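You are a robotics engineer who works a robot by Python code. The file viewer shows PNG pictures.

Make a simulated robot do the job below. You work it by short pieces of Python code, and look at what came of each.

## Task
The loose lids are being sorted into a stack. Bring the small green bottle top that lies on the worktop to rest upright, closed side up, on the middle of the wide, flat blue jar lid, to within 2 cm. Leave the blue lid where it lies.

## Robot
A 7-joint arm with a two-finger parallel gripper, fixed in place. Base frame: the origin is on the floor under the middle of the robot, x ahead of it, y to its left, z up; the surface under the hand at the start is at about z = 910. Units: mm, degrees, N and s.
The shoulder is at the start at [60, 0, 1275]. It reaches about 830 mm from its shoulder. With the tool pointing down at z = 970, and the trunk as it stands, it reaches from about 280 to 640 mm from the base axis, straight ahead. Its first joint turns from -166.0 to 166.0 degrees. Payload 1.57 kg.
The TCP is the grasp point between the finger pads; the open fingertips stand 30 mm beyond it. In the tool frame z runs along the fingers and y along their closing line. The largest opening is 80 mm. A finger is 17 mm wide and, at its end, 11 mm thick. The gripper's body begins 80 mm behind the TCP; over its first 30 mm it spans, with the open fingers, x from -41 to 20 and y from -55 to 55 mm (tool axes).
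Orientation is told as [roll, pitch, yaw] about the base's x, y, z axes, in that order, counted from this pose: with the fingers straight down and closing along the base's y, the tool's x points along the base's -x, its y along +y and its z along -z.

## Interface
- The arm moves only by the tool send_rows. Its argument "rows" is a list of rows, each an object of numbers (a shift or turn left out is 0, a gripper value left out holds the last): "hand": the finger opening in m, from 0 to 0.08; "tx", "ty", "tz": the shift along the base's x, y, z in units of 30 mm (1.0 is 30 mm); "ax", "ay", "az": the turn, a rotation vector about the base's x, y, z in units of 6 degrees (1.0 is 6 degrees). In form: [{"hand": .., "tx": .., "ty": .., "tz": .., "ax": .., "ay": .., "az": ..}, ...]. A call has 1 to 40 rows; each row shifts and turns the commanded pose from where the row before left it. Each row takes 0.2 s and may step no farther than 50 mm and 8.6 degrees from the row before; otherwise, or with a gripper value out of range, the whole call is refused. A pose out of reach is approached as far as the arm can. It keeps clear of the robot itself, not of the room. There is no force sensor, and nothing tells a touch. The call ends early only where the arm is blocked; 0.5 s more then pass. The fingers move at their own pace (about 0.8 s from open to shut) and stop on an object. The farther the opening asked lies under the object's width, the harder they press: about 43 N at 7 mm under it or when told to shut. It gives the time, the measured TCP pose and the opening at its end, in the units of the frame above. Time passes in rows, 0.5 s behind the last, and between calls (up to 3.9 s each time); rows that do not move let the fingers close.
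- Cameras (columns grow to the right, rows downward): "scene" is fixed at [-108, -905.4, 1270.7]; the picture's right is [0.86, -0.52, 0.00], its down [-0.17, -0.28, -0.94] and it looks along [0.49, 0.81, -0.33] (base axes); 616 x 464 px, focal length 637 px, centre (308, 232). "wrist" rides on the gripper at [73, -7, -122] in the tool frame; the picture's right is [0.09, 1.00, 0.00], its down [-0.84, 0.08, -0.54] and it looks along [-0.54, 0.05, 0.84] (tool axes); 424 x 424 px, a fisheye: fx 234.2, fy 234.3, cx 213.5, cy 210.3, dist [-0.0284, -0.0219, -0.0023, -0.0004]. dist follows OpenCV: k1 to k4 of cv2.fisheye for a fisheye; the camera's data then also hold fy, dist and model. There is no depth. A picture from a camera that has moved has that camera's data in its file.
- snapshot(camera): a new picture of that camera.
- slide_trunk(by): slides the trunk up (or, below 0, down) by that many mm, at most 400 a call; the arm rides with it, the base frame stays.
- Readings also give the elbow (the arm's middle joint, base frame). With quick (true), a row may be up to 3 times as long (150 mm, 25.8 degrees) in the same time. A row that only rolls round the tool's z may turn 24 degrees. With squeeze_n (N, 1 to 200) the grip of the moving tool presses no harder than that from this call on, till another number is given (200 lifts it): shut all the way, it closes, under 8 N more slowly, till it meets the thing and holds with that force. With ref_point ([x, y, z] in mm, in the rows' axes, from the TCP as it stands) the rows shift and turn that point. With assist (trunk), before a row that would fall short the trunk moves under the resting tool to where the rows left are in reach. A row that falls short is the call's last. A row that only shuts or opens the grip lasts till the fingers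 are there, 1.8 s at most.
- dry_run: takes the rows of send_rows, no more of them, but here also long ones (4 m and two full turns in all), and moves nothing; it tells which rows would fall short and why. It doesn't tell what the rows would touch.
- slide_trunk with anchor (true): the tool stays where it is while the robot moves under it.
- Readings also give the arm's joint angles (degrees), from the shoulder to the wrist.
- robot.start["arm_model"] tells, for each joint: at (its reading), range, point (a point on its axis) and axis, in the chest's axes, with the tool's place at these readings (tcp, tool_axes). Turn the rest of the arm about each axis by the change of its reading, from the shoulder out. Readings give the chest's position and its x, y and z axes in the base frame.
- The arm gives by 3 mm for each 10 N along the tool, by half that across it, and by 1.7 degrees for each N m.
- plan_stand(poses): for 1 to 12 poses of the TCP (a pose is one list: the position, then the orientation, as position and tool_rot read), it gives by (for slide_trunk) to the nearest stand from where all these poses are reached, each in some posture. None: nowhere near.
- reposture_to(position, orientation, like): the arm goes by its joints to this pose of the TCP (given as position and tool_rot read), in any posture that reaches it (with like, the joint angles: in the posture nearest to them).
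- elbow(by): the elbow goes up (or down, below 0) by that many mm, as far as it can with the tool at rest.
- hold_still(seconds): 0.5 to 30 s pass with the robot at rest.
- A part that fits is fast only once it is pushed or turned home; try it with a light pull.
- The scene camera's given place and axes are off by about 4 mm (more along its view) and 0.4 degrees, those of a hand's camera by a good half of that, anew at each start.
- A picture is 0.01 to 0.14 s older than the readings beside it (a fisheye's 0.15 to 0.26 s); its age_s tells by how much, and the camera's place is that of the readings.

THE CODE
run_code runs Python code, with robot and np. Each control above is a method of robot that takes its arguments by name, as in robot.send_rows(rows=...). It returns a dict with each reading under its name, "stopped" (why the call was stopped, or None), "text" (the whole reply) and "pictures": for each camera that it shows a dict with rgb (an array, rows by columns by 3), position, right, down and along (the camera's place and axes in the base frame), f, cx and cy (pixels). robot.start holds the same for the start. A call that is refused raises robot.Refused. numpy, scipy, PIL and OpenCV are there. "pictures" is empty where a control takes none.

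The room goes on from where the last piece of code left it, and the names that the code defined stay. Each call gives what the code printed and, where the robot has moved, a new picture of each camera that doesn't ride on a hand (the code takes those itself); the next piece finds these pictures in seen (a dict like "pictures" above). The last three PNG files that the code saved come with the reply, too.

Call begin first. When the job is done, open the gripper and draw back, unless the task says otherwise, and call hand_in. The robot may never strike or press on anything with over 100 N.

Request:
begin()

```text
The code runs in /workdir/runs/start0.
time_s: 0.0
position: [396.3, -297.2, 1151.2]
tool_rot: [-0.1, 0.0, 0.1]
opening: 80.0
joint angles: [-5.5, 99.8, 81.7, 92.1, 79.8, 97.8, 92.0]
elbow: [355.4, 0.4, 1330.1]
trunk travel left (down, up): [-650.0, 340.0]
chest position: [1.5, 2.0, 1275.4]
chest axes: [[1.0, 0.0, 0.0], [0.0, 1.0, 0.0], [0.0, 0.0, 1.0]]
at 0 s; pictures: scene
```

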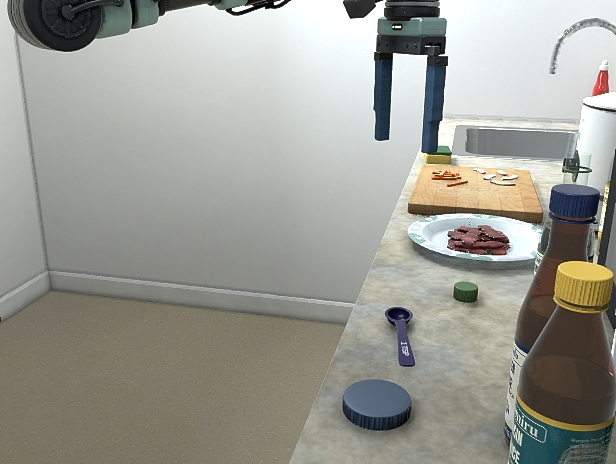

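```python
from PIL import Image
import cv2, json
print({k:v for k,v in robot.start.items() if k not in ('pictures',)})
s=robot.snapshot(camera="scene")
w=robot.snapshot(camera="wrist")
print(w.keys())
P=w['pictures']['wrist']; S=s['pictures']['scene']
print({k:v for k,v in P.items() if k!='rgb'})
print({k:v for k,v in S.items() if k!='rgb'})
Image.fromarray(P['rgb']).resize((848,848),Image.BICUBIC).save('w.png')
Image.fromarray(S['rgb']).crop((300,200,616,464)).resize((1264,1056),Image.BICUBIC).save('s.png')
```

```text
{'stopped': None, 'text': 'time_s: 0.0\nposition: [396.3, -297.2, 1151.2]\ntool_rot: [-0.1, 0.0, 0.1]\nopening: 80.0\njoint angles: [-5.5, 99.8, 81.7, 92.1, 79.8, 97.8, 92.0]\nelbow: [355.4, 0.4, 1330.1]\ntrunk travel left (down, up): [-650.0, 340.0]\nchest position: [1.5, 2.0, 1275.4]\nchest axes: [[1.0, 0.0, 0.0], [0.0, 1.0, 0.0], [0.0, 0.0, 1.0]]', 'time_s': 0.0, 'position': [396.3, -297.2, 1151.2], 'tool_rot': [-0.1, 0.0, 0.1], 'opening': 80.0, 'joint angles': [-5.5, 99.8, 81.7, 92.1, 79.8, 97.8, 92.0], 'elbow': [355.4, 0.4, 1330.1], 'trunk travel left (down, up)': [-650.0, 340.0], 'chest position': [1.5, 2.0, 1275.4], 'chest axes': [[1.0, 0.0, 0.0], [0.0, 1.0, 0.0], [0.0, 0.0, 1.0]], 'arm_model': {'at': [-5.49, 99.8, 81.7, 92.06, 79.84, 97.84, 92.05], 'range': [[-164.0, 164.0], [-66.0, 124.0], [-147.0, 147.0], [2.0, 147.0], [-164.0, 164.0], [-115.0, 115.0], [-172.0, 172.0]], 'point': [[60.0, 0.0, 90.0], [60.0, 0.0, 0.0], [148.3, 8.5, 15.3], [356.4, -1.6, 55.4], [389.5, -94.9, 73.7], [396.6, -296.8, 101.5], [396.6, -296.8, 31.5]], 'axis': [[0.0, 0.0, -1.0], [0.0957, -0.9954, 0.0], [0.9809, 0.0943, 0.1702], [0.1815, -0.1276, -0.9751], [0.0349, -0.9901, 0.1361], [0.9994, 0.0353, 0.0004], [0.0004, 0.0003, -1.0]], 'slides': [False, False, False, False, False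, False, False], 'tcp': [396.7, -296.8, -123.5], 'tool_axes': [[-1.0, 0.0005, -0.0004], [0.0005, 1.0, 0.0003], [0.0004, 0.0003, -1.0]]}}
dict_keys(['stopped', 'text', 'taken', 'pictures'])
{'position': array([ 324.2, -303.4, 1271.8]), 'right': array([-8.92e-02,  9.96e-01,  6.00e-04]), 'down': array([0.8368, 0.0747, 0.5424]), 'along': array([ 0.5401,  0.0489, -0.8402]), 'f': 234.2, 'cx': 213.5, 'cy': 210.3, 'fy': 234.3, 'dist': array([-0.0284, -0.0219, -0.0023, -0.0004]), 'model': 'fisheye', 'age_s': 0.217}
{'position': array([-108. , -905.4, 1270.7]), 'right': array([ 0.8568, -0.5157,  0.    ]), 'down': array([-0.1687, -0.2803, -0.945 ]), 'along': array([ 0.4873,  0.8096, -0.3271]), 'f': 637.4, 'cx': 308.0, 'cy': 232.0, 'age_s': 0.117}
at 0 s; pictures: w.png, s.png
```

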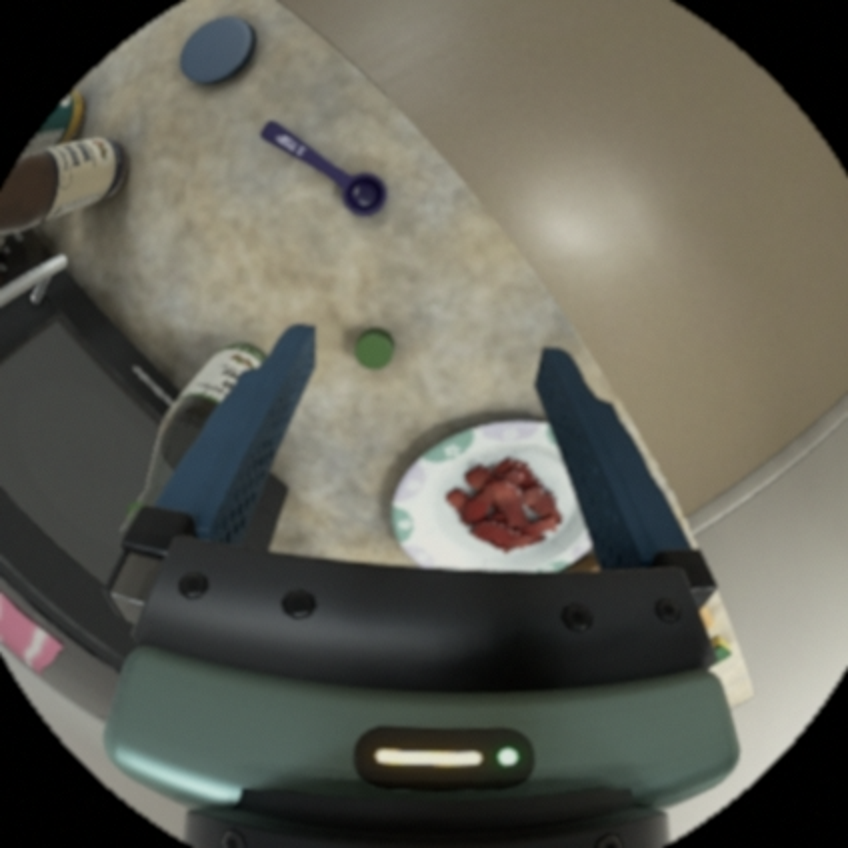

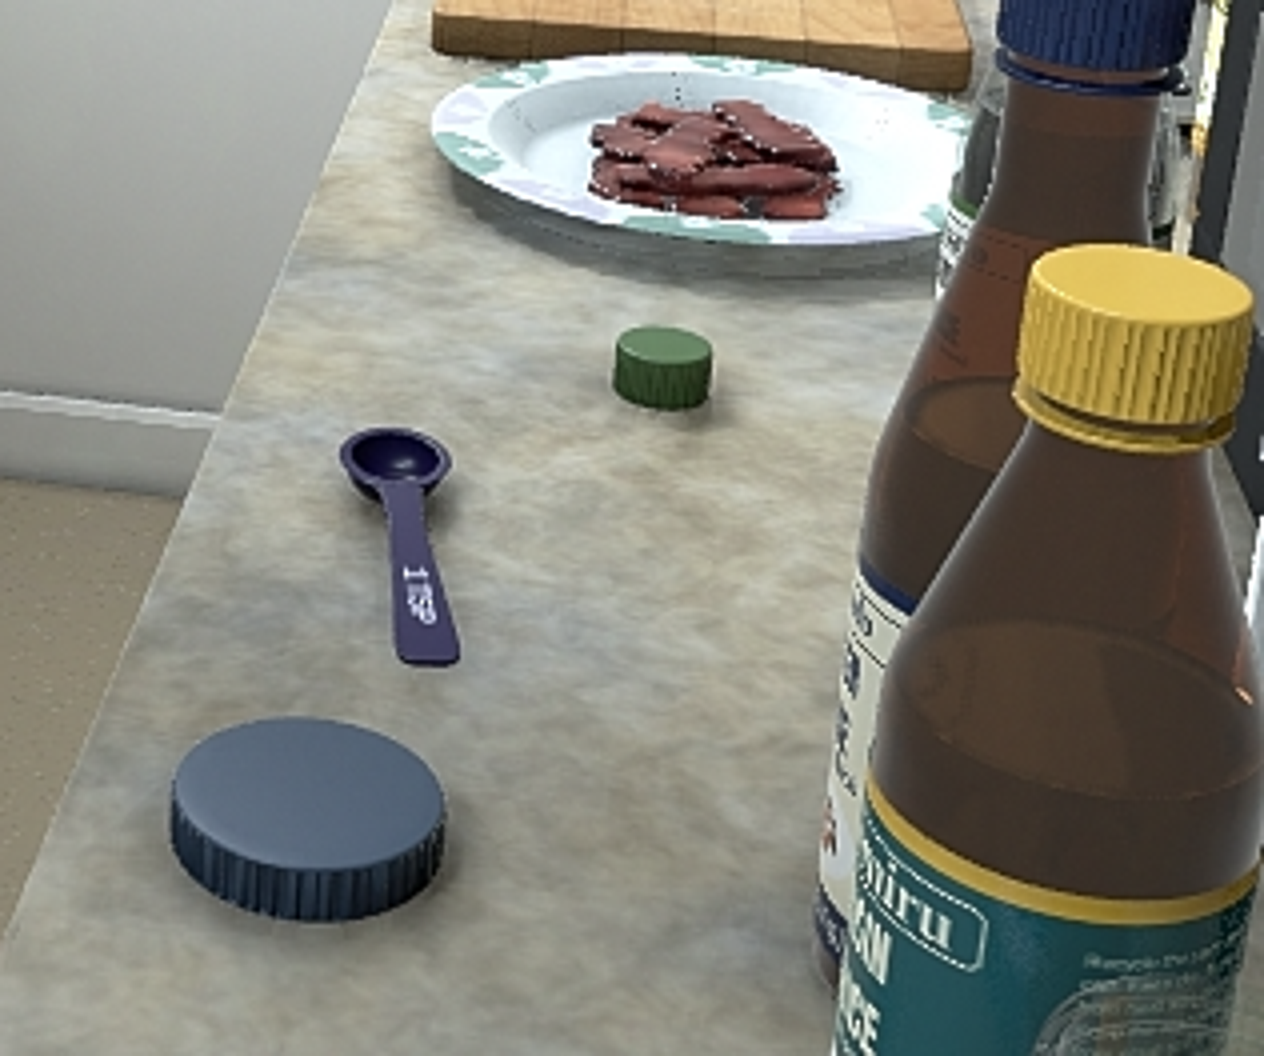

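```python
def ray(C,u,v):
    if C.get('model')=='fisheye':
        K=np.array([[C['f'],0,C['cx']],[0,C['fy'],C['cy']],[0,0,1.]])
        xd=(u-C['cx'])/C['f']; yd=(v-C['cy'])/C['fy']; td=np.hypot(xd,yd); k=C['dist']
        t=td
        for _ in range(30):
            f=t*(1+k[0]*t**2+k[1]*t**4+k[2]*t**6+k[3]*t**8)-td
            df=1+3*k[0]*t**2+5*k[1]*t**4+7*k[2]*t**6+9*k[3]*t**8
            t-=f/df
        d=np.array([np.sin(t)*xd/td,np.sin(t)*yd/td,np.cos(t)])
    else:
        d=np.array([(u-C['cx'])/C['f'],(v-C['cy'])/C['f'],1.])
    d=d[0]*np.array(C['right'])+d[1]*np.array(C['down'])+d[2]*np.array(C['along'])
    return np.array(C['position'],float),d/np.linalg.norm(d)
def proj(C,p):
    q=np.atleast_2d(p)-np.array(C['position'])
    x=q@np.array(C['right']);y=q@np.array(C['down']);z=q@np.array(C['along'])
    if C.get('model')=='fisheye':
        r=np.hypot(x,y);t=np.arctan2(r,z);k=C['dist']
        td=t*(1+k[0]*t**2+k[1]*t**4+k[2]*t**6+k[3]*t**8)
        return np.c_[C['cx']+C['f']*td*x/r,C['cy']+C['fy']*td*y/r]
    return np.c_[C['cx']+C['f']*x/z,C['cy']+C['f']*y/z]
def atz(C,u,v,z):
    o,d=ray(C,u,v); return o+d*(z-o[2])/d[2]
def tri(*rs):
    A=np.zeros((3,3));b=np.zeros(3)
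    for o,d in rs:
        M=np.eye(3)-np.outer(d,d);A+=M;b+=M@o
    p=np.linalg.solve(A,b)
    return p,[np.linalg.norm(np.cross(p-o,d)) for o,d in rs]
np.set_printoptions(precision=1,suppress=True)
def sc(x,y): return (300+(x+.5)/4-.5,200+(y+.5)/4-.5)
print('green',tri(ray(S,*sc(664,346)),ray(P,187,174.5)))
print('blue',tri(ray(S,*sc(309,791)),ray(P,108.5,24)))
print('spoon',tri(ray(S,*sc(396,457)),ray(P,182,96.5)))
for z in (920,925,930):
  print(z,atz(S,*sc(664,346),z),atz(S,*sc(615,346),z),atz(S,*sc(713,346),z))
  print(z,atz(S,*sc(309,791),z),atz(S,*sc(172,791),z),atz(S,*sc(445,791),z))
print('bottle 1 base',atz(P,52,85,910), 'bottle oil', atz(P,118,185,910),'bottle2',atz(P,35,57,910))
for z in (1050,1100,1150): print(z,atz(S,575,190,z),atz(S,585,270,z))
```

```text
green (array([ 486.4, -333.3,  916.6]), [np.float64(0.5990712832175915), np.float64(0.5990712832173565)])
blue (array([ 223.8, -479.7,  914.1]), [np.float64(2.576481555074485), np.float64(2.5764815550745412)])
spoon (array([ 358. , -348.1,  914.1]), [np.float64(1.1558561207800169), np.float64(1.1558561207799103)])
920 [ 481.6 -338.7  920. ] [ 467.4 -330.1  920. ] [ 495.8 -347.2  920. ]
920 [ 220.5 -488.   920. ] [ 192.3 -471.   920. ] [ 248.5 -504.8  920. ]
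925 [ 473.2 -346.7  925. ] [ 459.2 -338.3  925. ] [ 487.2 -355.2  925. ]
925 [ 215.9 -493.9  925. ] [ 188.  -477.2  925. ] [ 243.5 -510.6  925. ]
930 [ 464.8 -354.8  930. ] [ 451.  -346.5  930. ] [ 478.6 -363.1  930. ]
930 [ 211.2 -499.9  930. ] [ 183.8 -483.4  930. ] [ 238.4 -516.3  930. ]
bottle 1 base [ 316.3 -594.6  910. ] bottle oil [ 517.4 -461.5  910. ] bottle2 [ 240.8 -652.2  910. ]
1050 [ 606.5 -395.3 1050. ] [ 381. -578. 1050.]
1100 [ 444.6 -510.9 1100. ] [ 270.2 -652.2 1100. ]
1150 [ 282.7 -626.5 1150. ] [ 159.4 -726.4 1150. ]
at 0 s; pictures: none, as the robot has not moved
```

```python
from scipy.spatial.transform import Rotation as R
cur={'p':np.array(robot.start['position']),'r':R.from_euler('xyz',robot.start['tool_rot'],degrees=True)}
def mkrows(p,rpy,step=25,astep=5,hand=None):
    p=np.array(p,float); r=R.from_euler('xyz',rpy,degrees=True)
    d=p-cur['p']; rv=np.degrees((r*cur['r'].inv()).as_rotvec())
    n=int(max(1,np.ceil(np.linalg.norm(d)/step),np.ceil(np.linalg.norm(rv)/astep)))
    row=dict(tx=d[0]/n/30,ty=d[1]/n/30,tz=d[2]/n/30,ax=rv[0]/n/6,ay=rv[1]/n/6,az=rv[2]/n/6)
    row={k:float(v) for k,v in row.items()}
    if hand is not None: row['hand']=hand
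    return [dict(row) for _ in range(n)],p,r
def go(p,rpy,step=25,astep=5,hand=None,**kw):
    rows,p,r=mkrows(p,rpy,step,astep,hand)
    o=robot.send_rows(rows=rows+[{'tx':0}],**kw)
    cur['p']=p;cur['r']=r
    print(o['position'],o['tool_rot'],o['opening'],o['stopped'],o['joint angles'],o['elbow'])
    return o
def wshot(name=None):
    C=robot.snapshot(camera='wrist')['pictures']['wrist']
    if name: Image.fromarray(C['rgb']).resize((1060,1060),Image.BICUBIC).save(name)
    return C
print('plate rim',atz(P,197,250,920),atz(P,215,222,920),atz(P,255,210,920))
print(robot.plan_stand(poses=[[486,-333,935,0,0,-45],[224,-480,950,0,0,-45],[486,-333,1080,0,0,-45],[224,-480,1080,0,0,-45]])['text'])
rows,_,_=mkrows([470,-315,1060],[0,0,-45])
print(robot.dry_run(rows=rows)['text'])
```

```text
plate rim [ 649.1 -307.8  920. ] [ 575.7 -277.9  920. ] [ 543.  -208.3  920. ]
by: 0.0
every row is in reach
at 0 s; pictures: scene
```

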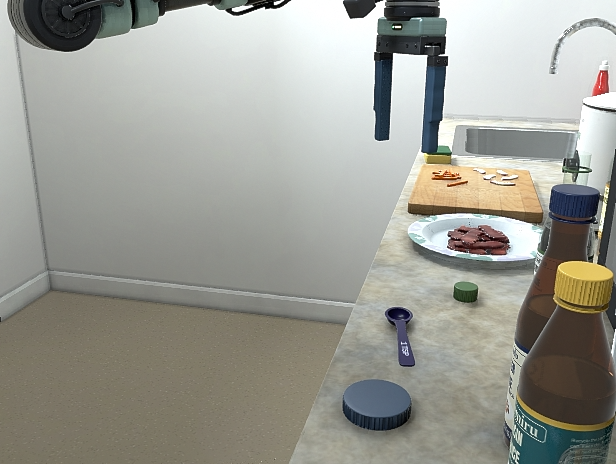

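```python
go([450,-305,1070],[0,0,-45])
W1=wshot('w1.png')
```

```text
[450.9, -305.6, 1070.7] [-0.1, 0.3, -45.3] 80.0 None [-2.4, 91.7, 88.4, 80.4, 88.3, 92.0, 147.1] [362.4, -19.5, 1286.1]
at 2 s; pictures: scene, w1.png
```

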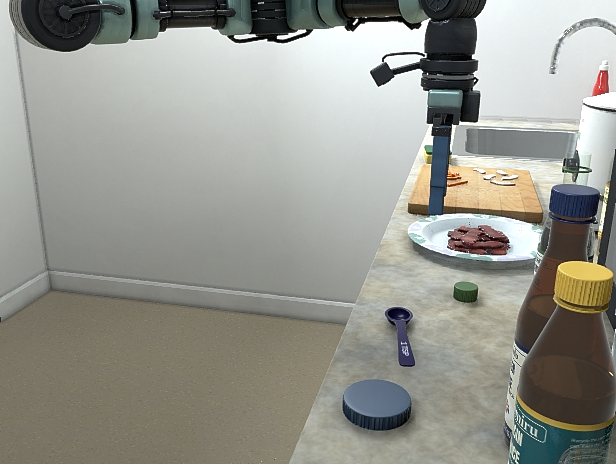

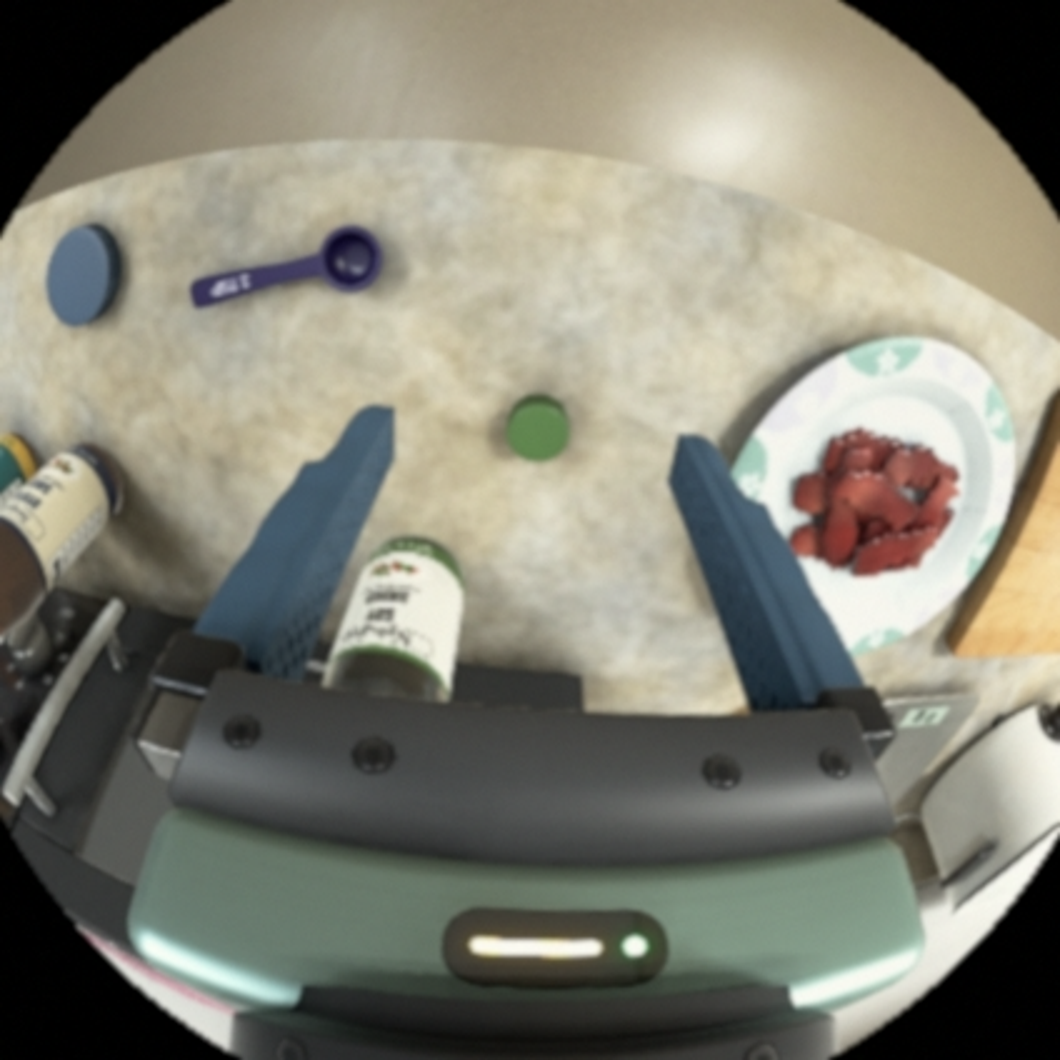

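```python
go([335,-385,1070],[0,0,-45])
W2=wshot('w2.png')
go([215,-465,1060],[0,0,-45])
W3=wshot('w3.png')
```

```text
[336.9, -386.9, 1071.4] [0.0, 0.1, -45.1] 80.0 None [10.7, 92.3, 88.7, 87.5, 87.6, 91.5, 126.9] [349.0, -86.9, 1289.2]
[213.6, -464.9, 1059.5] [0.0, 0.1, -45.1] 80.0 None [30.4, 91.7, 90.3, 82.4, 88.1, 90.0, 112.3] [304.3, -180.5, 1284.5]
at 6 s; pictures: scene, w2.png, w3.png
```

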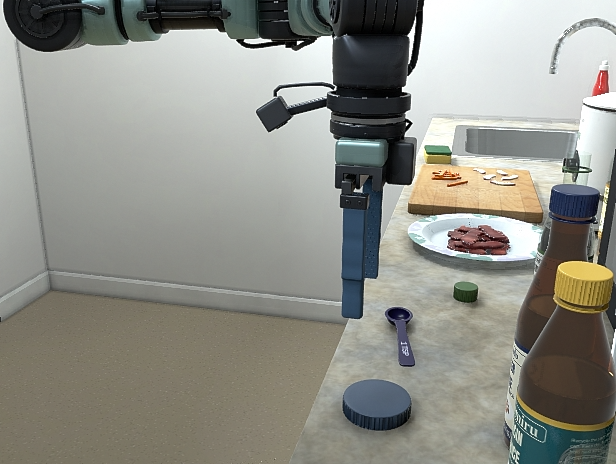

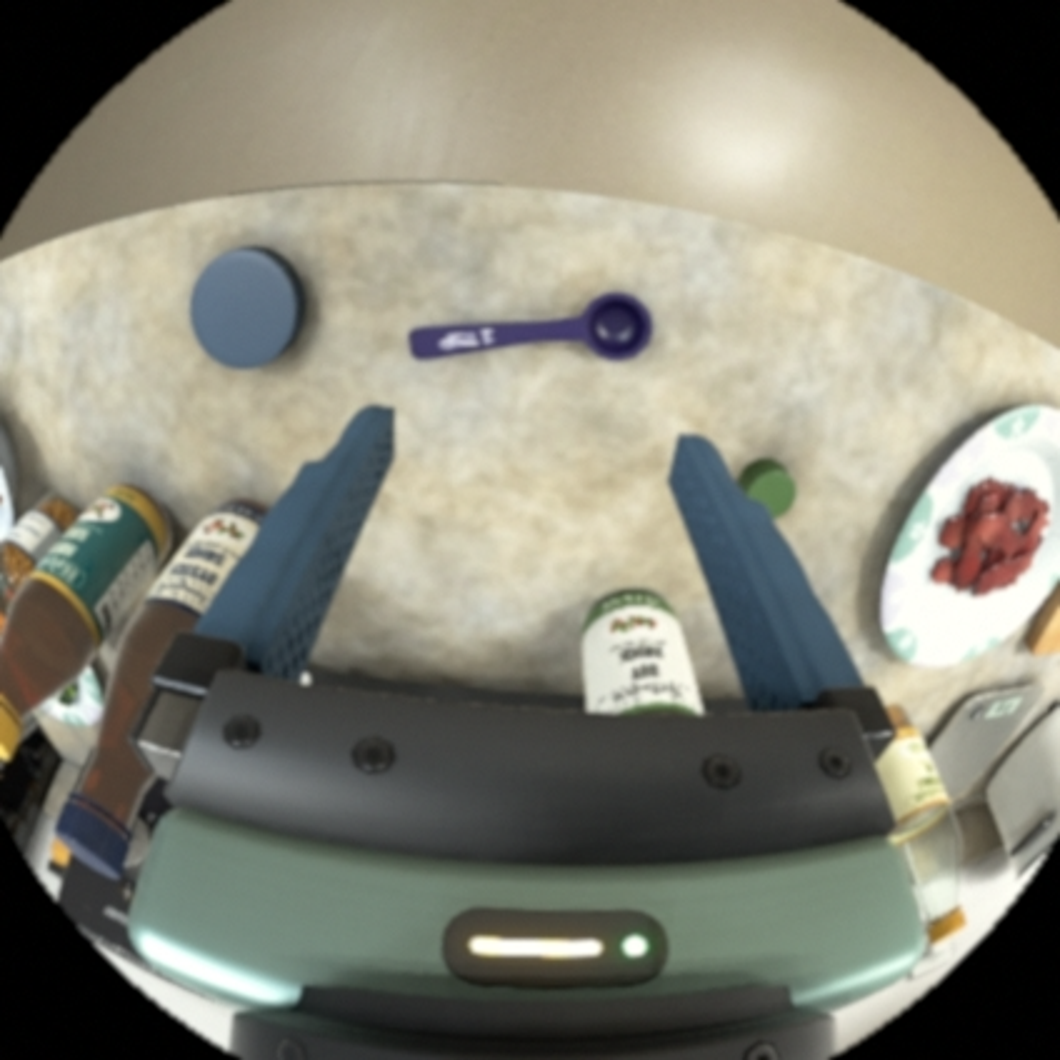

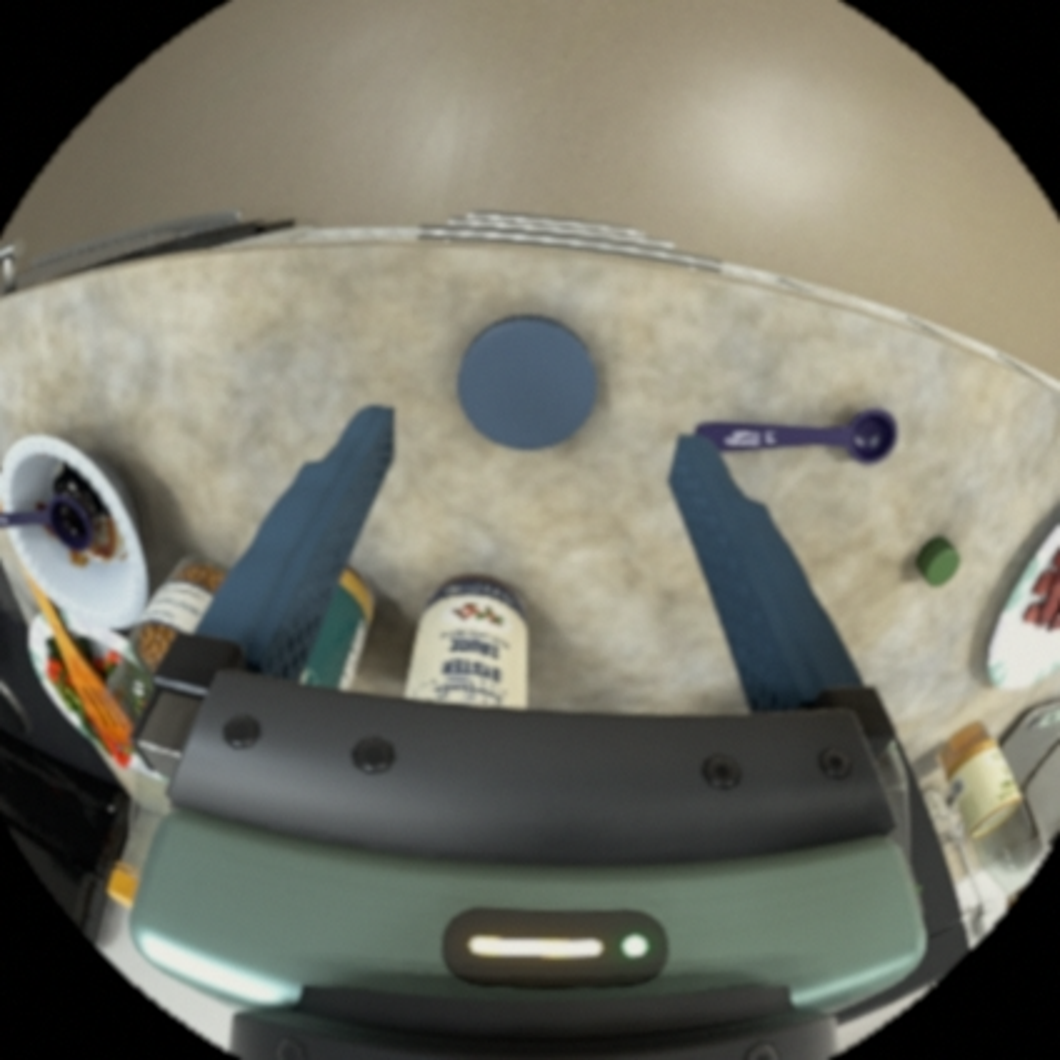

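```python
def w(x,y): return ((x+.5)/2.5-.5,(y+.5)/2.5-.5)
gr=[ray(P,186.7,174.7),ray(W1,*w(538,431)),ray(W3,*w(941,565))]
br=[ray(P,108,24),ray(W1,*w(79,277)),ray(W2,*w(243,309)),ray(W3,*w(527,385))]
print('green',tri(*gr),tri(*gr,ray(S,*sc(664,346))))
print('blue',tri(*br),tri(*br,ray(S,*sc(309,790))))
print('spoon',tri(ray(P,182,96.5),ray(W1,*w(351,258)),ray(W2,*w(618,327)),ray(W3,*w(872,436))))
# table texture triangulation through plane sweep
def ortho(C,z,x0,x1,y0,y1):
    X,Y=np.meshgrid(np.arange(x0,x1),np.arange(y0,y1))
    uv=proj(C,np.c_[X.ravel(),Y.ravel(),np.full(X.size,z)]).astype(np.float32)
    g=C['rgb'].astype(np.float32)
    return cv2.remap(g,uv[:,0].reshape(X.shape),uv[:,1].reshape(X.shape),cv2.INTER_CUBIC)
def hp(a):
    a=a.mean(2); return cv2.GaussianBlur(a,(0,0),1.5)-cv2.GaussianBlur(a,(0,0),8)
for nm,A,B,box in (('w1w2',W1,W2,(360,440,-320,-260)),('w2w3',W2,W3,(150,230,-440,-400)),('p w2',P,W2,(330,390,-450,-400))):
    res=[]
    for z in np.arange(885,925,1.):
        a=hp(ortho(A,z,*box));b=hp(ortho(B,z,*box)); res.append((np.corrcoef(a.ravel(),b.ravel())[0,1],z))
    print(nm,max(res))
Image.fromarray(np.clip(np.hstack([ortho(C,900,100,600,-600,-200)[::-1] for C in (W1,W2,W3)]),0,255).astype(np.uint8)).save('o.png')
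```

```text
green (array([ 483.5, -331.6,  924.3]), [np.float64(1.4023884070413526), np.float64(0.9581592097494247), np.float64(0.90035344528052)]) (array([ 486.5, -332.3,  918.8]), [np.float64(1.4376576065230335), np.float64(0.467593914597958), np.float64(3.6701394505088825), np.float64(2.3422140383508907)])
blue (array([ 221.2, -475.1,  918.1]), [np.float64(2.435328861445388), np.float64(7.951225585710026), np.float64(5.203394524535994), np.float64(3.5907173951747398)]) (array([ 221.7, -477.4,  915. ]), [np.float64(1.0811466076643572), np.float64(8.733044691132696), np.float64(5.581925604994122), np.float64(3.546977498652382), np.float64(5.615191359673055)])
spoon (array([ 356.7, -345.1,  918.1]), [np.float64(1.8832473357347008), np.float64(4.220153367564647), np.float64(4.76963885838614), np.float64(3.221403239259124)])
w1w2 (np.float64(0.9247915285466469), np.float64(886.0))
w2w3 (np.float64(0.7227738359813248), np.float64(922.0))
p w2 (np.float64(0.9382897643803702), np.float64(885.0))
at 6 s; pictures: o.png
```

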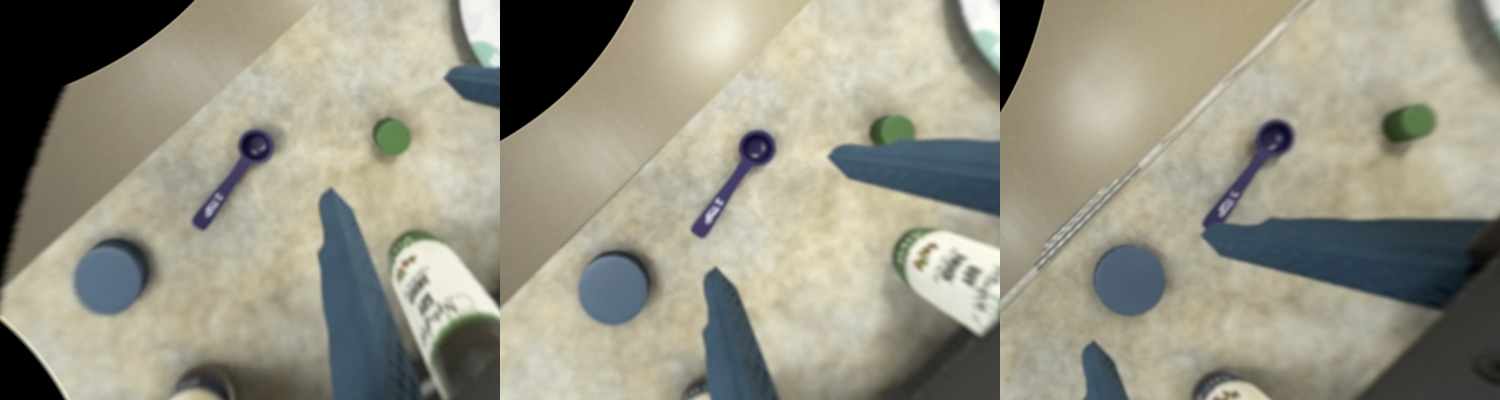

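```python
np.set_printoptions(precision=3,suppress=True)
o=robot.hold_still(seconds=1); print(o['text'])
W3b=wshot('w3b.png')
for C in (P,W1,W2,W3,W3b): print({k:v for k,v in C.items() if k in('position','right','down','along','age_s')})
a=W3['rgb'].mean(2).astype(np.float32)[100:200,160:260];b=W3b['rgb'].mean(2).astype(np.float32)[100:200,160:260]
print(cv2.phaseCorrelate(a,b))
```

```text
time_s: 6.8
position: [213.7, -464.8, 1059.5]
tool_rot: [-0.1, 0.1, -45.1]
opening: 80.0
joint angles: [30.3, 91.7, 90.3, 82.5, 88.1, 89.9, 112.4]
elbow: [306.8, -176.7, 1284.0]
trunk travel left (down, up): [-650.0, 340.0]
chest position: [1.5, 2.0, 1275.4]
chest axes: [[1.0, 0.0, 0.0], [0.0, 1.0, 0.0], [0.0, 0.0, 1.0]]
{'position': array([ 324.2, -303.4, 1271.8]), 'right': array([-0.089,  0.996,  0.001]), 'down': array([0.837, 0.075, 0.542]), 'along': array([ 0.54 ,  0.049, -0.84 ]), 'age_s': 0.217}
{'position': array([ 395.7, -258.5, 1192. ]), 'right': array([ 0.643,  0.766, -0.002]), 'down': array([ 0.646, -0.541,  0.538]), 'along': array([ 0.411, -0.347, -0.843]), 'age_s': 0.223}
{'position': array([ 279. , -338.7, 1191.5]), 'right': array([0.64 , 0.768, 0.002]), 'down': array([ 0.647, -0.54 ,  0.538]), 'along': array([ 0.415, -0.343, -0.843]), 'age_s': 0.237}
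{'position': array([ 159. , -417.8, 1179.6]), 'right': array([0.64 , 0.768, 0.001]), 'down': array([ 0.648, -0.54 ,  0.537]), 'along': array([ 0.413, -0.343, -0.844]), 'age_s': 0.225}
{'position': array([ 159.2, -417.7, 1179.7]), 'right': array([ 0.64 ,  0.768, -0.   ]), 'down': array([ 0.648, -0.54 ,  0.537]), 'along': array([ 0.413, -0.344, -0.844]), 'age_s': 0.228}
((-0.5555488380165556, -0.5783835490694997), 0.9474490119934083)
at 7 s; pictures: scene, w3b.png
```

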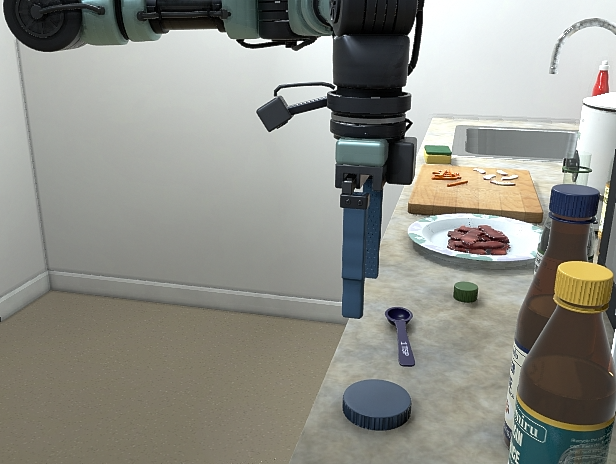

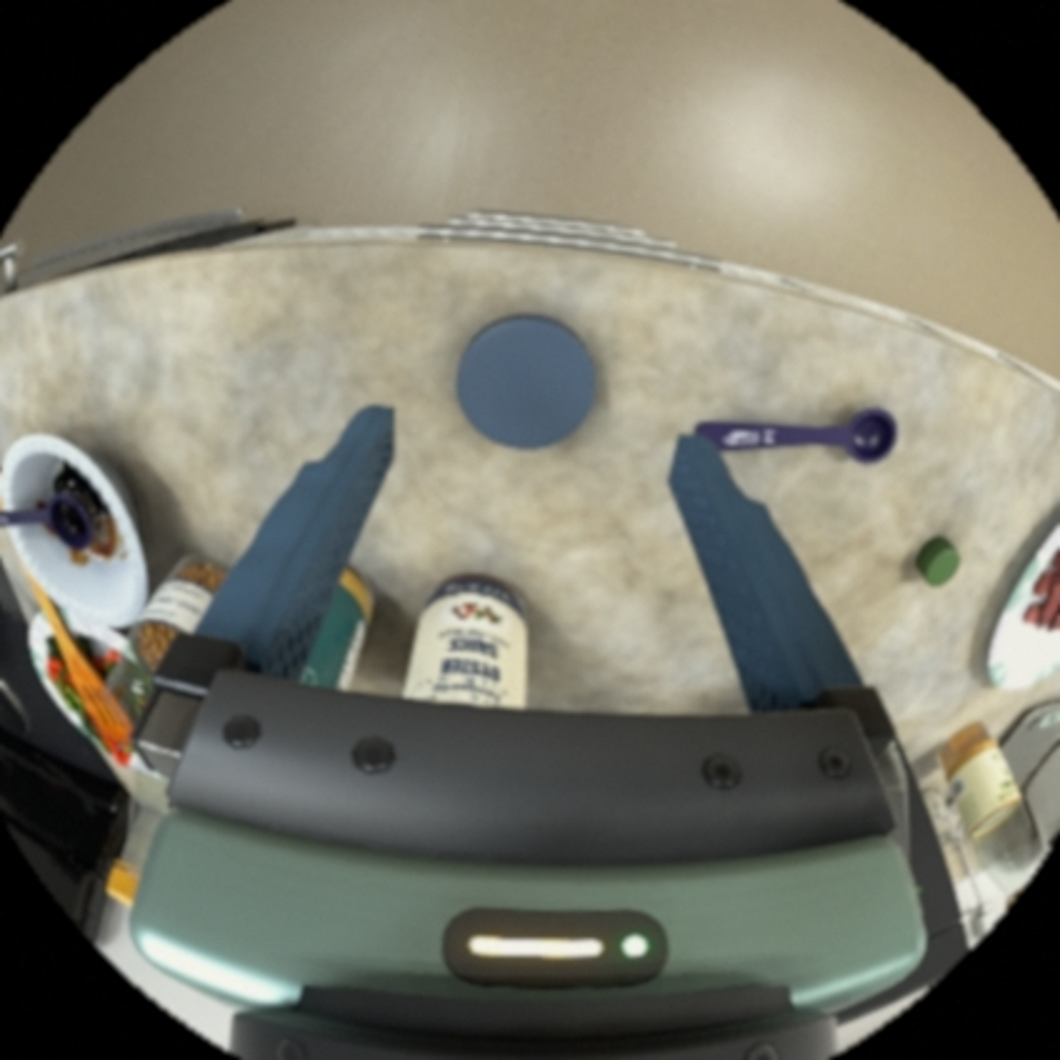

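```python
np.set_printoptions(precision=1,suppress=True)
go([335,-375,1065],[0,0,-45])
go([484,-332,1065],[0,0,-45])
robot.hold_still(seconds=0.6)
W4=wshot('w4.png')
go([484,-332,1000],[0,0,-45],step=15)
o=robot.hold_still(seconds=0.6);print(o['position'])
W5=wshot('w5.png')
S5=robot.snapshot(camera='scene')['pictures']['scene']
def scrop(C,box,name,k=6): Image.fromarray(C['rgb']).crop(box).resize(((box[2]-box[0])*k,(box[3]-box[1])*k),Image.BICUBIC).save(name)
scrop(S5,(400,170,560,330),'s5.png')
```

```text
[334.1, -373.1, 1065.3] [-0.2, 0.1, -45.3] 80.0 None [8.3, 92.4, 89.0, 90.5, 87.3, 91.0, 126.4] [355.0, -73.5, 1283.6]
[484.0, -330.6, 1064.6] [-0.3, 0.2, -45.3] 80.0 None [5.4, 92.3, 89.8, 64.8, 87.7, 91.3, 154.9] [356.3, -60.5, 1280.8]
[484.7, -330.9, 1000.0] [0.0, 0.1, -45.2] 80.0 None [6.0, 86.6, 93.7, 63.7, 91.2, 85.4, 155.3] [351.7, -60.5, 1251.0]
[484.5, -330.9, 1000.3]
at 13 s; pictures: scene, w4.png, w5.png, s5.png
```

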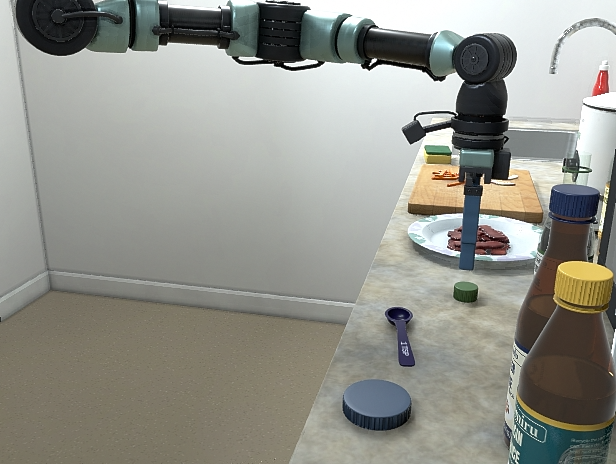

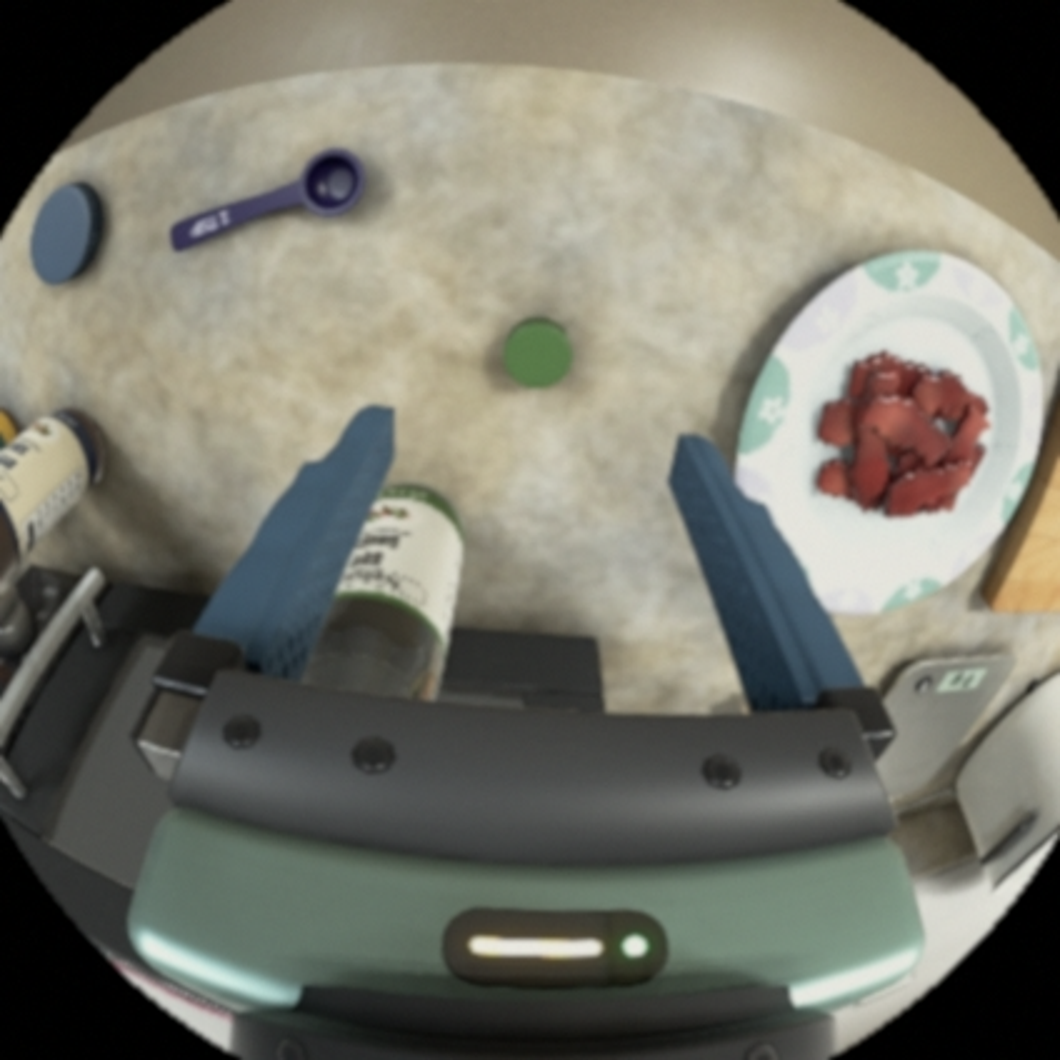

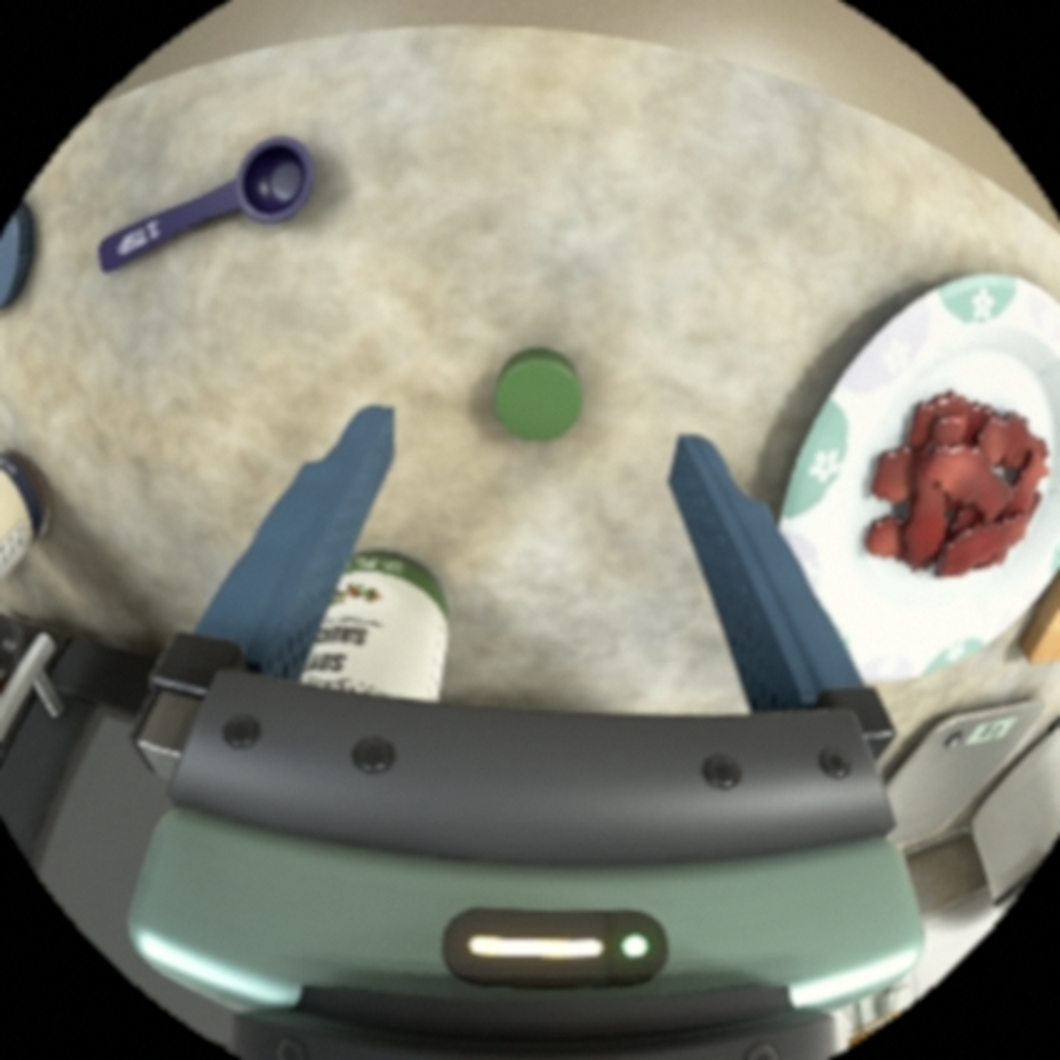

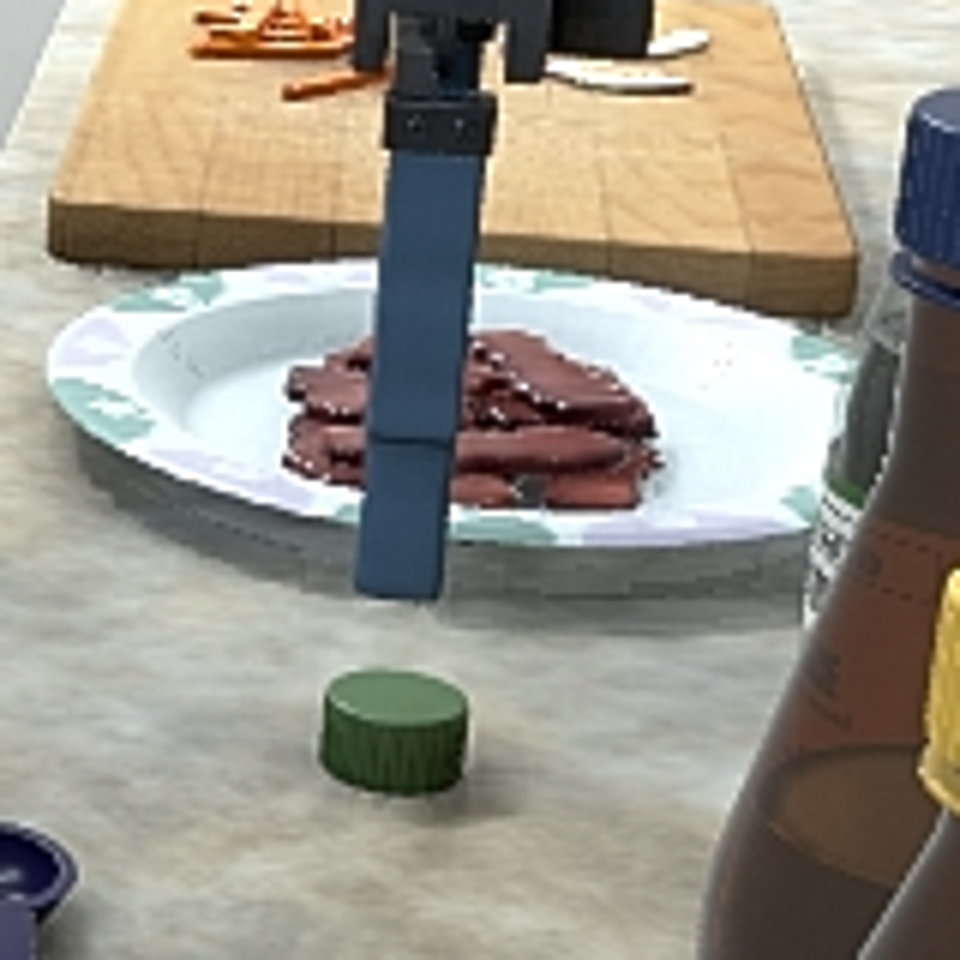

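```python
def s6(x,y,box=(400,170),k=6): return (box[0]+(x+.5)/k-.5,box[1]+(y+.5)/k-.5)
ty=np.array([.7071,.7071,0]);tx=np.array([-.7071,.7071,0])
tcp=np.array([484.5,-330.9,1000.3])
for off in (40,45,51): print(off,proj(S5,tcp-ty*off+[0,0,-30]))
print('seen tip',s6(398,598))
print('tips in wrist',(proj(W5,np.array([tcp+a*40*ty+b*8.5*tx+[0,0,-30] for a in(-1,1) for b in (1,-1)]))+.5)*2.5-.5)
g4=ray(W4,*w(538,355));g5=ray(W5,*w(539,400));gs=ray(S5,*s6(396,697))
print(tri(g4,g5),tri(g5,gs),tri(g4,gs),tri(ray(W1,*w(538,431)),g4,g5))
for z in (912,916,920,924,928):
    print(z,'W5',atz(W5,*w(539,400),z),np.linalg.norm(atz(W5,*w(496,400),z)-atz(W5,*w(582,400),z)).round(1),'W4',atz(W4,*w(538,355),z),np.linalg.norm(atz(W4,*w(504,355),z)-atz(W4,*w(572,355),z)).round(1),'S',atz(S5,*s6(396,697),z),np.linalg.norm(atz(S5,*s6(323,697),z)-atz(S5,*s6(469,697),z)).round(1))
for nm,A,B,box in (('w4w5',W4,W5,(380,440,-320,-260)),('w4w5',W4,W5,(450,520,-290,-230)),('w4w5',W4,W5,(380,430,-410,-370)),('w1w4',W1,W4,(400,450,-310,-250)),('w1w5',W1,W5,(400,450,-310,-250))):
    res=[]
    for z in np.arange(880,930,1.):
        a=hp(ortho(A,z,*box));b=hp(ortho(B,z,*box)); res.append((np.corrcoef(a.ravel(),b.ravel())[0,1],z))
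    print(nm,max(res))
```

```text
40 [[465.7 259.8]]
45 [[465.6 261.2]]
51 [[465.6 262.9]]
seen tip (465.9166666666667, 269.25)
tips in wrist [[393.  416.6]
 [394.2 469.7]
 [673.  439.4]
 [662.  490.7]]
(array([ 488.3, -331. ,  918.4]), [np.float64(0.11214914427478145), np.float64(0.1121491442747867)]) (array([ 489. , -331.4,  916.1]), [np.float64(0.01637459112335621), np.float64(0.01637459112333247)]) (array([ 488.8, -331.5,  916.2]), [np.float64(0.10959357641048376), np.float64(0.10959357641025287)]) (array([ 487.9, -331.8,  917.4]), [np.float64(1.756615461118785), np.float64(0.7642222934532436), np.float64(0.9935868259876536)])
912 W5 [ 490.2 -332.4  912. ] 32.6 W4 [ 489.6 -332.2  912. ] 32.8 S [ 495.9 -324.8  912. ] 33.7
916 W5 [ 489.  -331.4  916. ] 32.0 W4 [ 488.7 -331.5  916. ] 32.3 S [ 489.2 -331.2  916. ] 33.3
920 W5 [ 487.9 -330.5  920. ] 31.4 W4 [ 487.8 -330.8  920. ] 31.8 S [ 482.5 -337.7  920. ] 32.9
924 W5 [ 486.7 -329.6  924. ] 30.8 W4 [ 486.9 -330.1  924. ] 31.3 S [ 475.7 -344.2  924. ] 32.5
928 W5 [ 485.6 -328.7  928. ] 30.1 W4 [ 486.1 -329.4  928. ] 30.8 S [ 469.  -350.7  928. ] 32.2
w4w5 (np.float64(0.9892668121988214), np.float64(909.0))
w4w5 (np.float64(0.9895714355368886), np.float64(904.0))
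w4w5 (np.float64(0.9858183577462204), np.float64(902.0))
w1w4 (np.float64(0.9547395154040181), np.float64(913.0))
w1w5 (np.float64(0.9603003823323465), np.float64(916.0))
at 13 s; pictures: none, as the robot has not moved
```

```python
go([487,-331,965],[0,0,-45],step=10,hand=0.052)
o=robot.hold_still(seconds=0.6);print(o['position'],o['opening'])
W6=wshot('w6.png')
S6=robot.snapshot(camera='scene')['pictures']['scene']
scrop(S6,(420,230,510,320),'s6.png',k=10)
tcp=np.array(o['position'])
print(proj(S6,tcp-ty*(o['opening']/2+11)+[0,0,-30]))
```

```text
[487.4, -331.0, 965.4] [-0.1, 0.1, -45.2] 51.8 None [6.8, 83.5, 95.6, 61.4, 92.9, 82.1, 156.4] [354.3, -67.1, 1231.1]
[487.4, -330.9, 965.7] 51.8
[[465.2 283.2]]
at 15 s; pictures: scene, w6.png, s6.png
```

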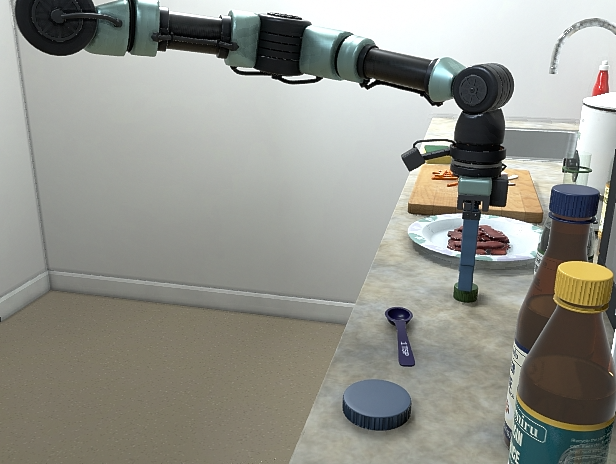

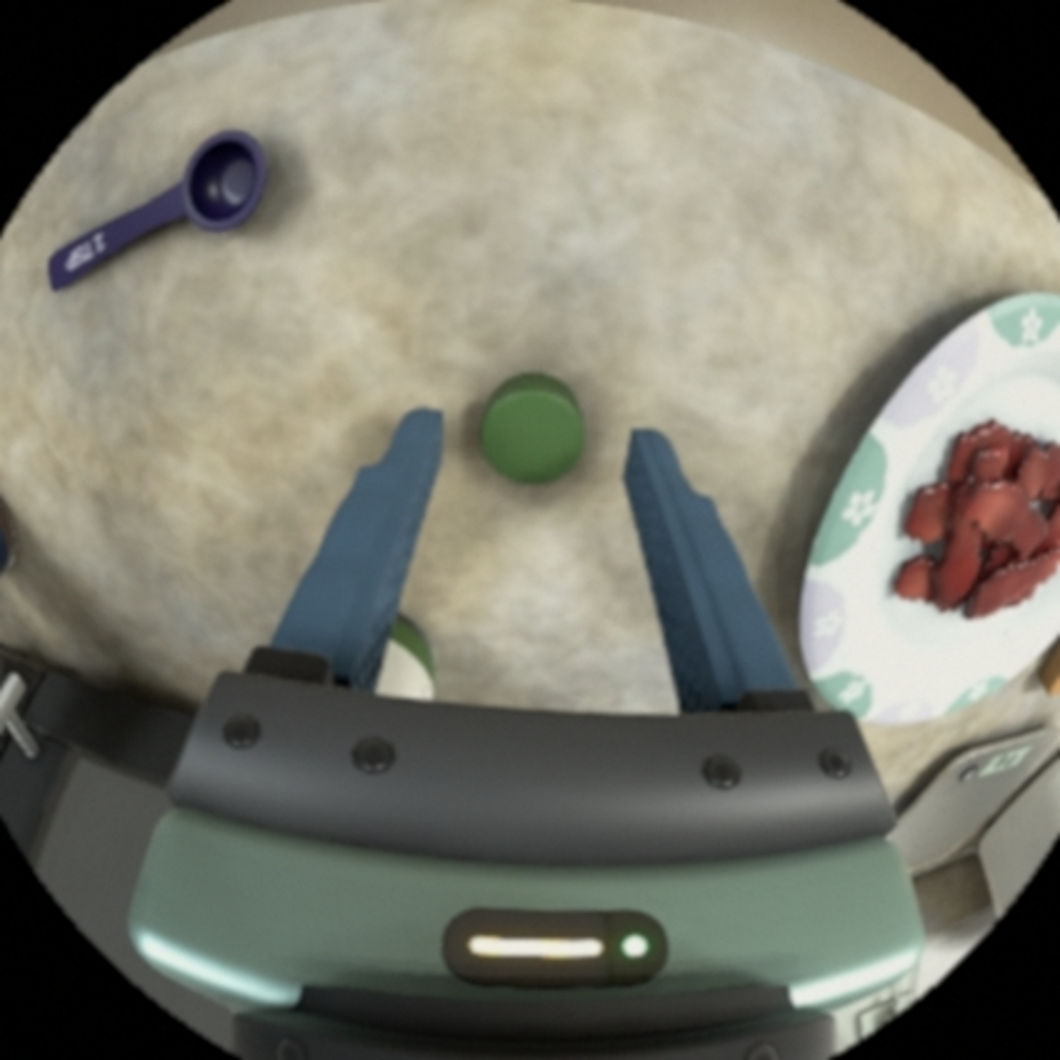

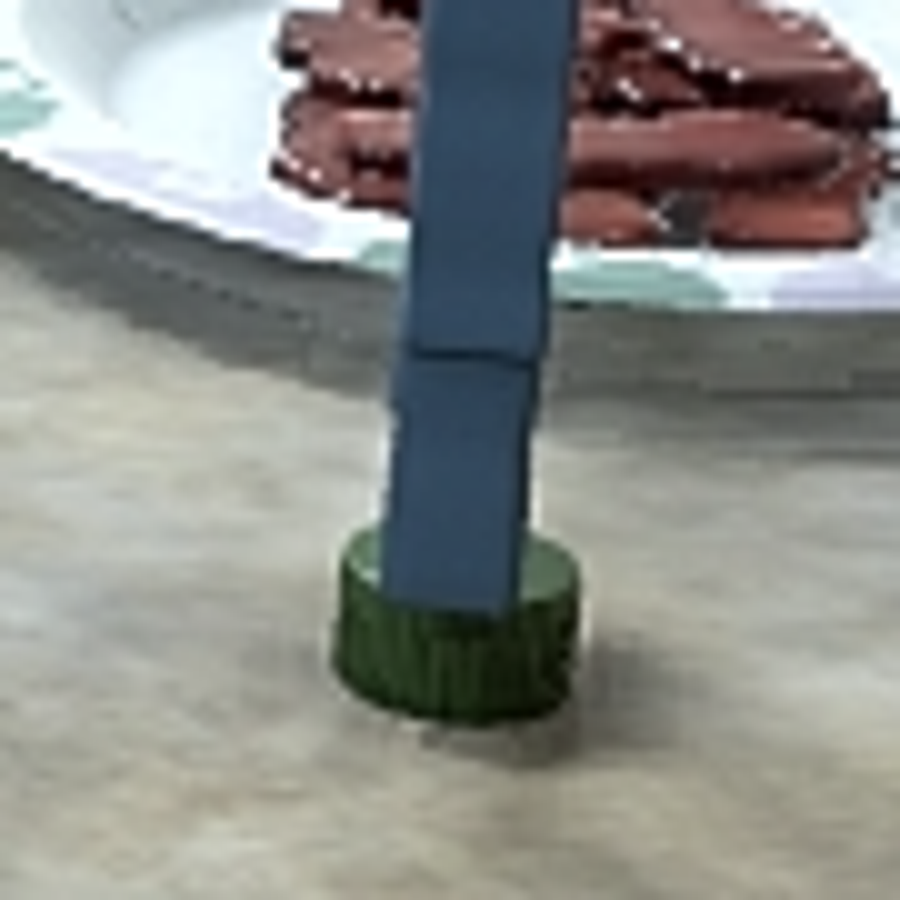

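```python
go([487.5,-331.5,945.5],[0,0,-45],step=5)
o=robot.hold_still(seconds=0.6);print(o['position'],o['opening'])
W7=wshot('w7.png')
S7=robot.snapshot(camera='scene')['pictures']['scene']
scrop(S7,(420,230,510,320),'s7.png',k=10)
tcp=np.array(o['position'])
print(proj(S7,tcp-ty*(o['opening']/2+11)+[0,0,-30]))
```

```text
[489.0, -331.6, 945.0] [-0.1, 0.2, -45.1] 51.8 None [7.7, 81.7, 96.5, 59.4, 93.7, 80.3, 157.3] [351.1, -69.9, 1222.2]
[488.9, -331.7, 945.2] 51.8
[[465.2 297.6]]
at 17 s; pictures: scene, w7.png, s7.png
```

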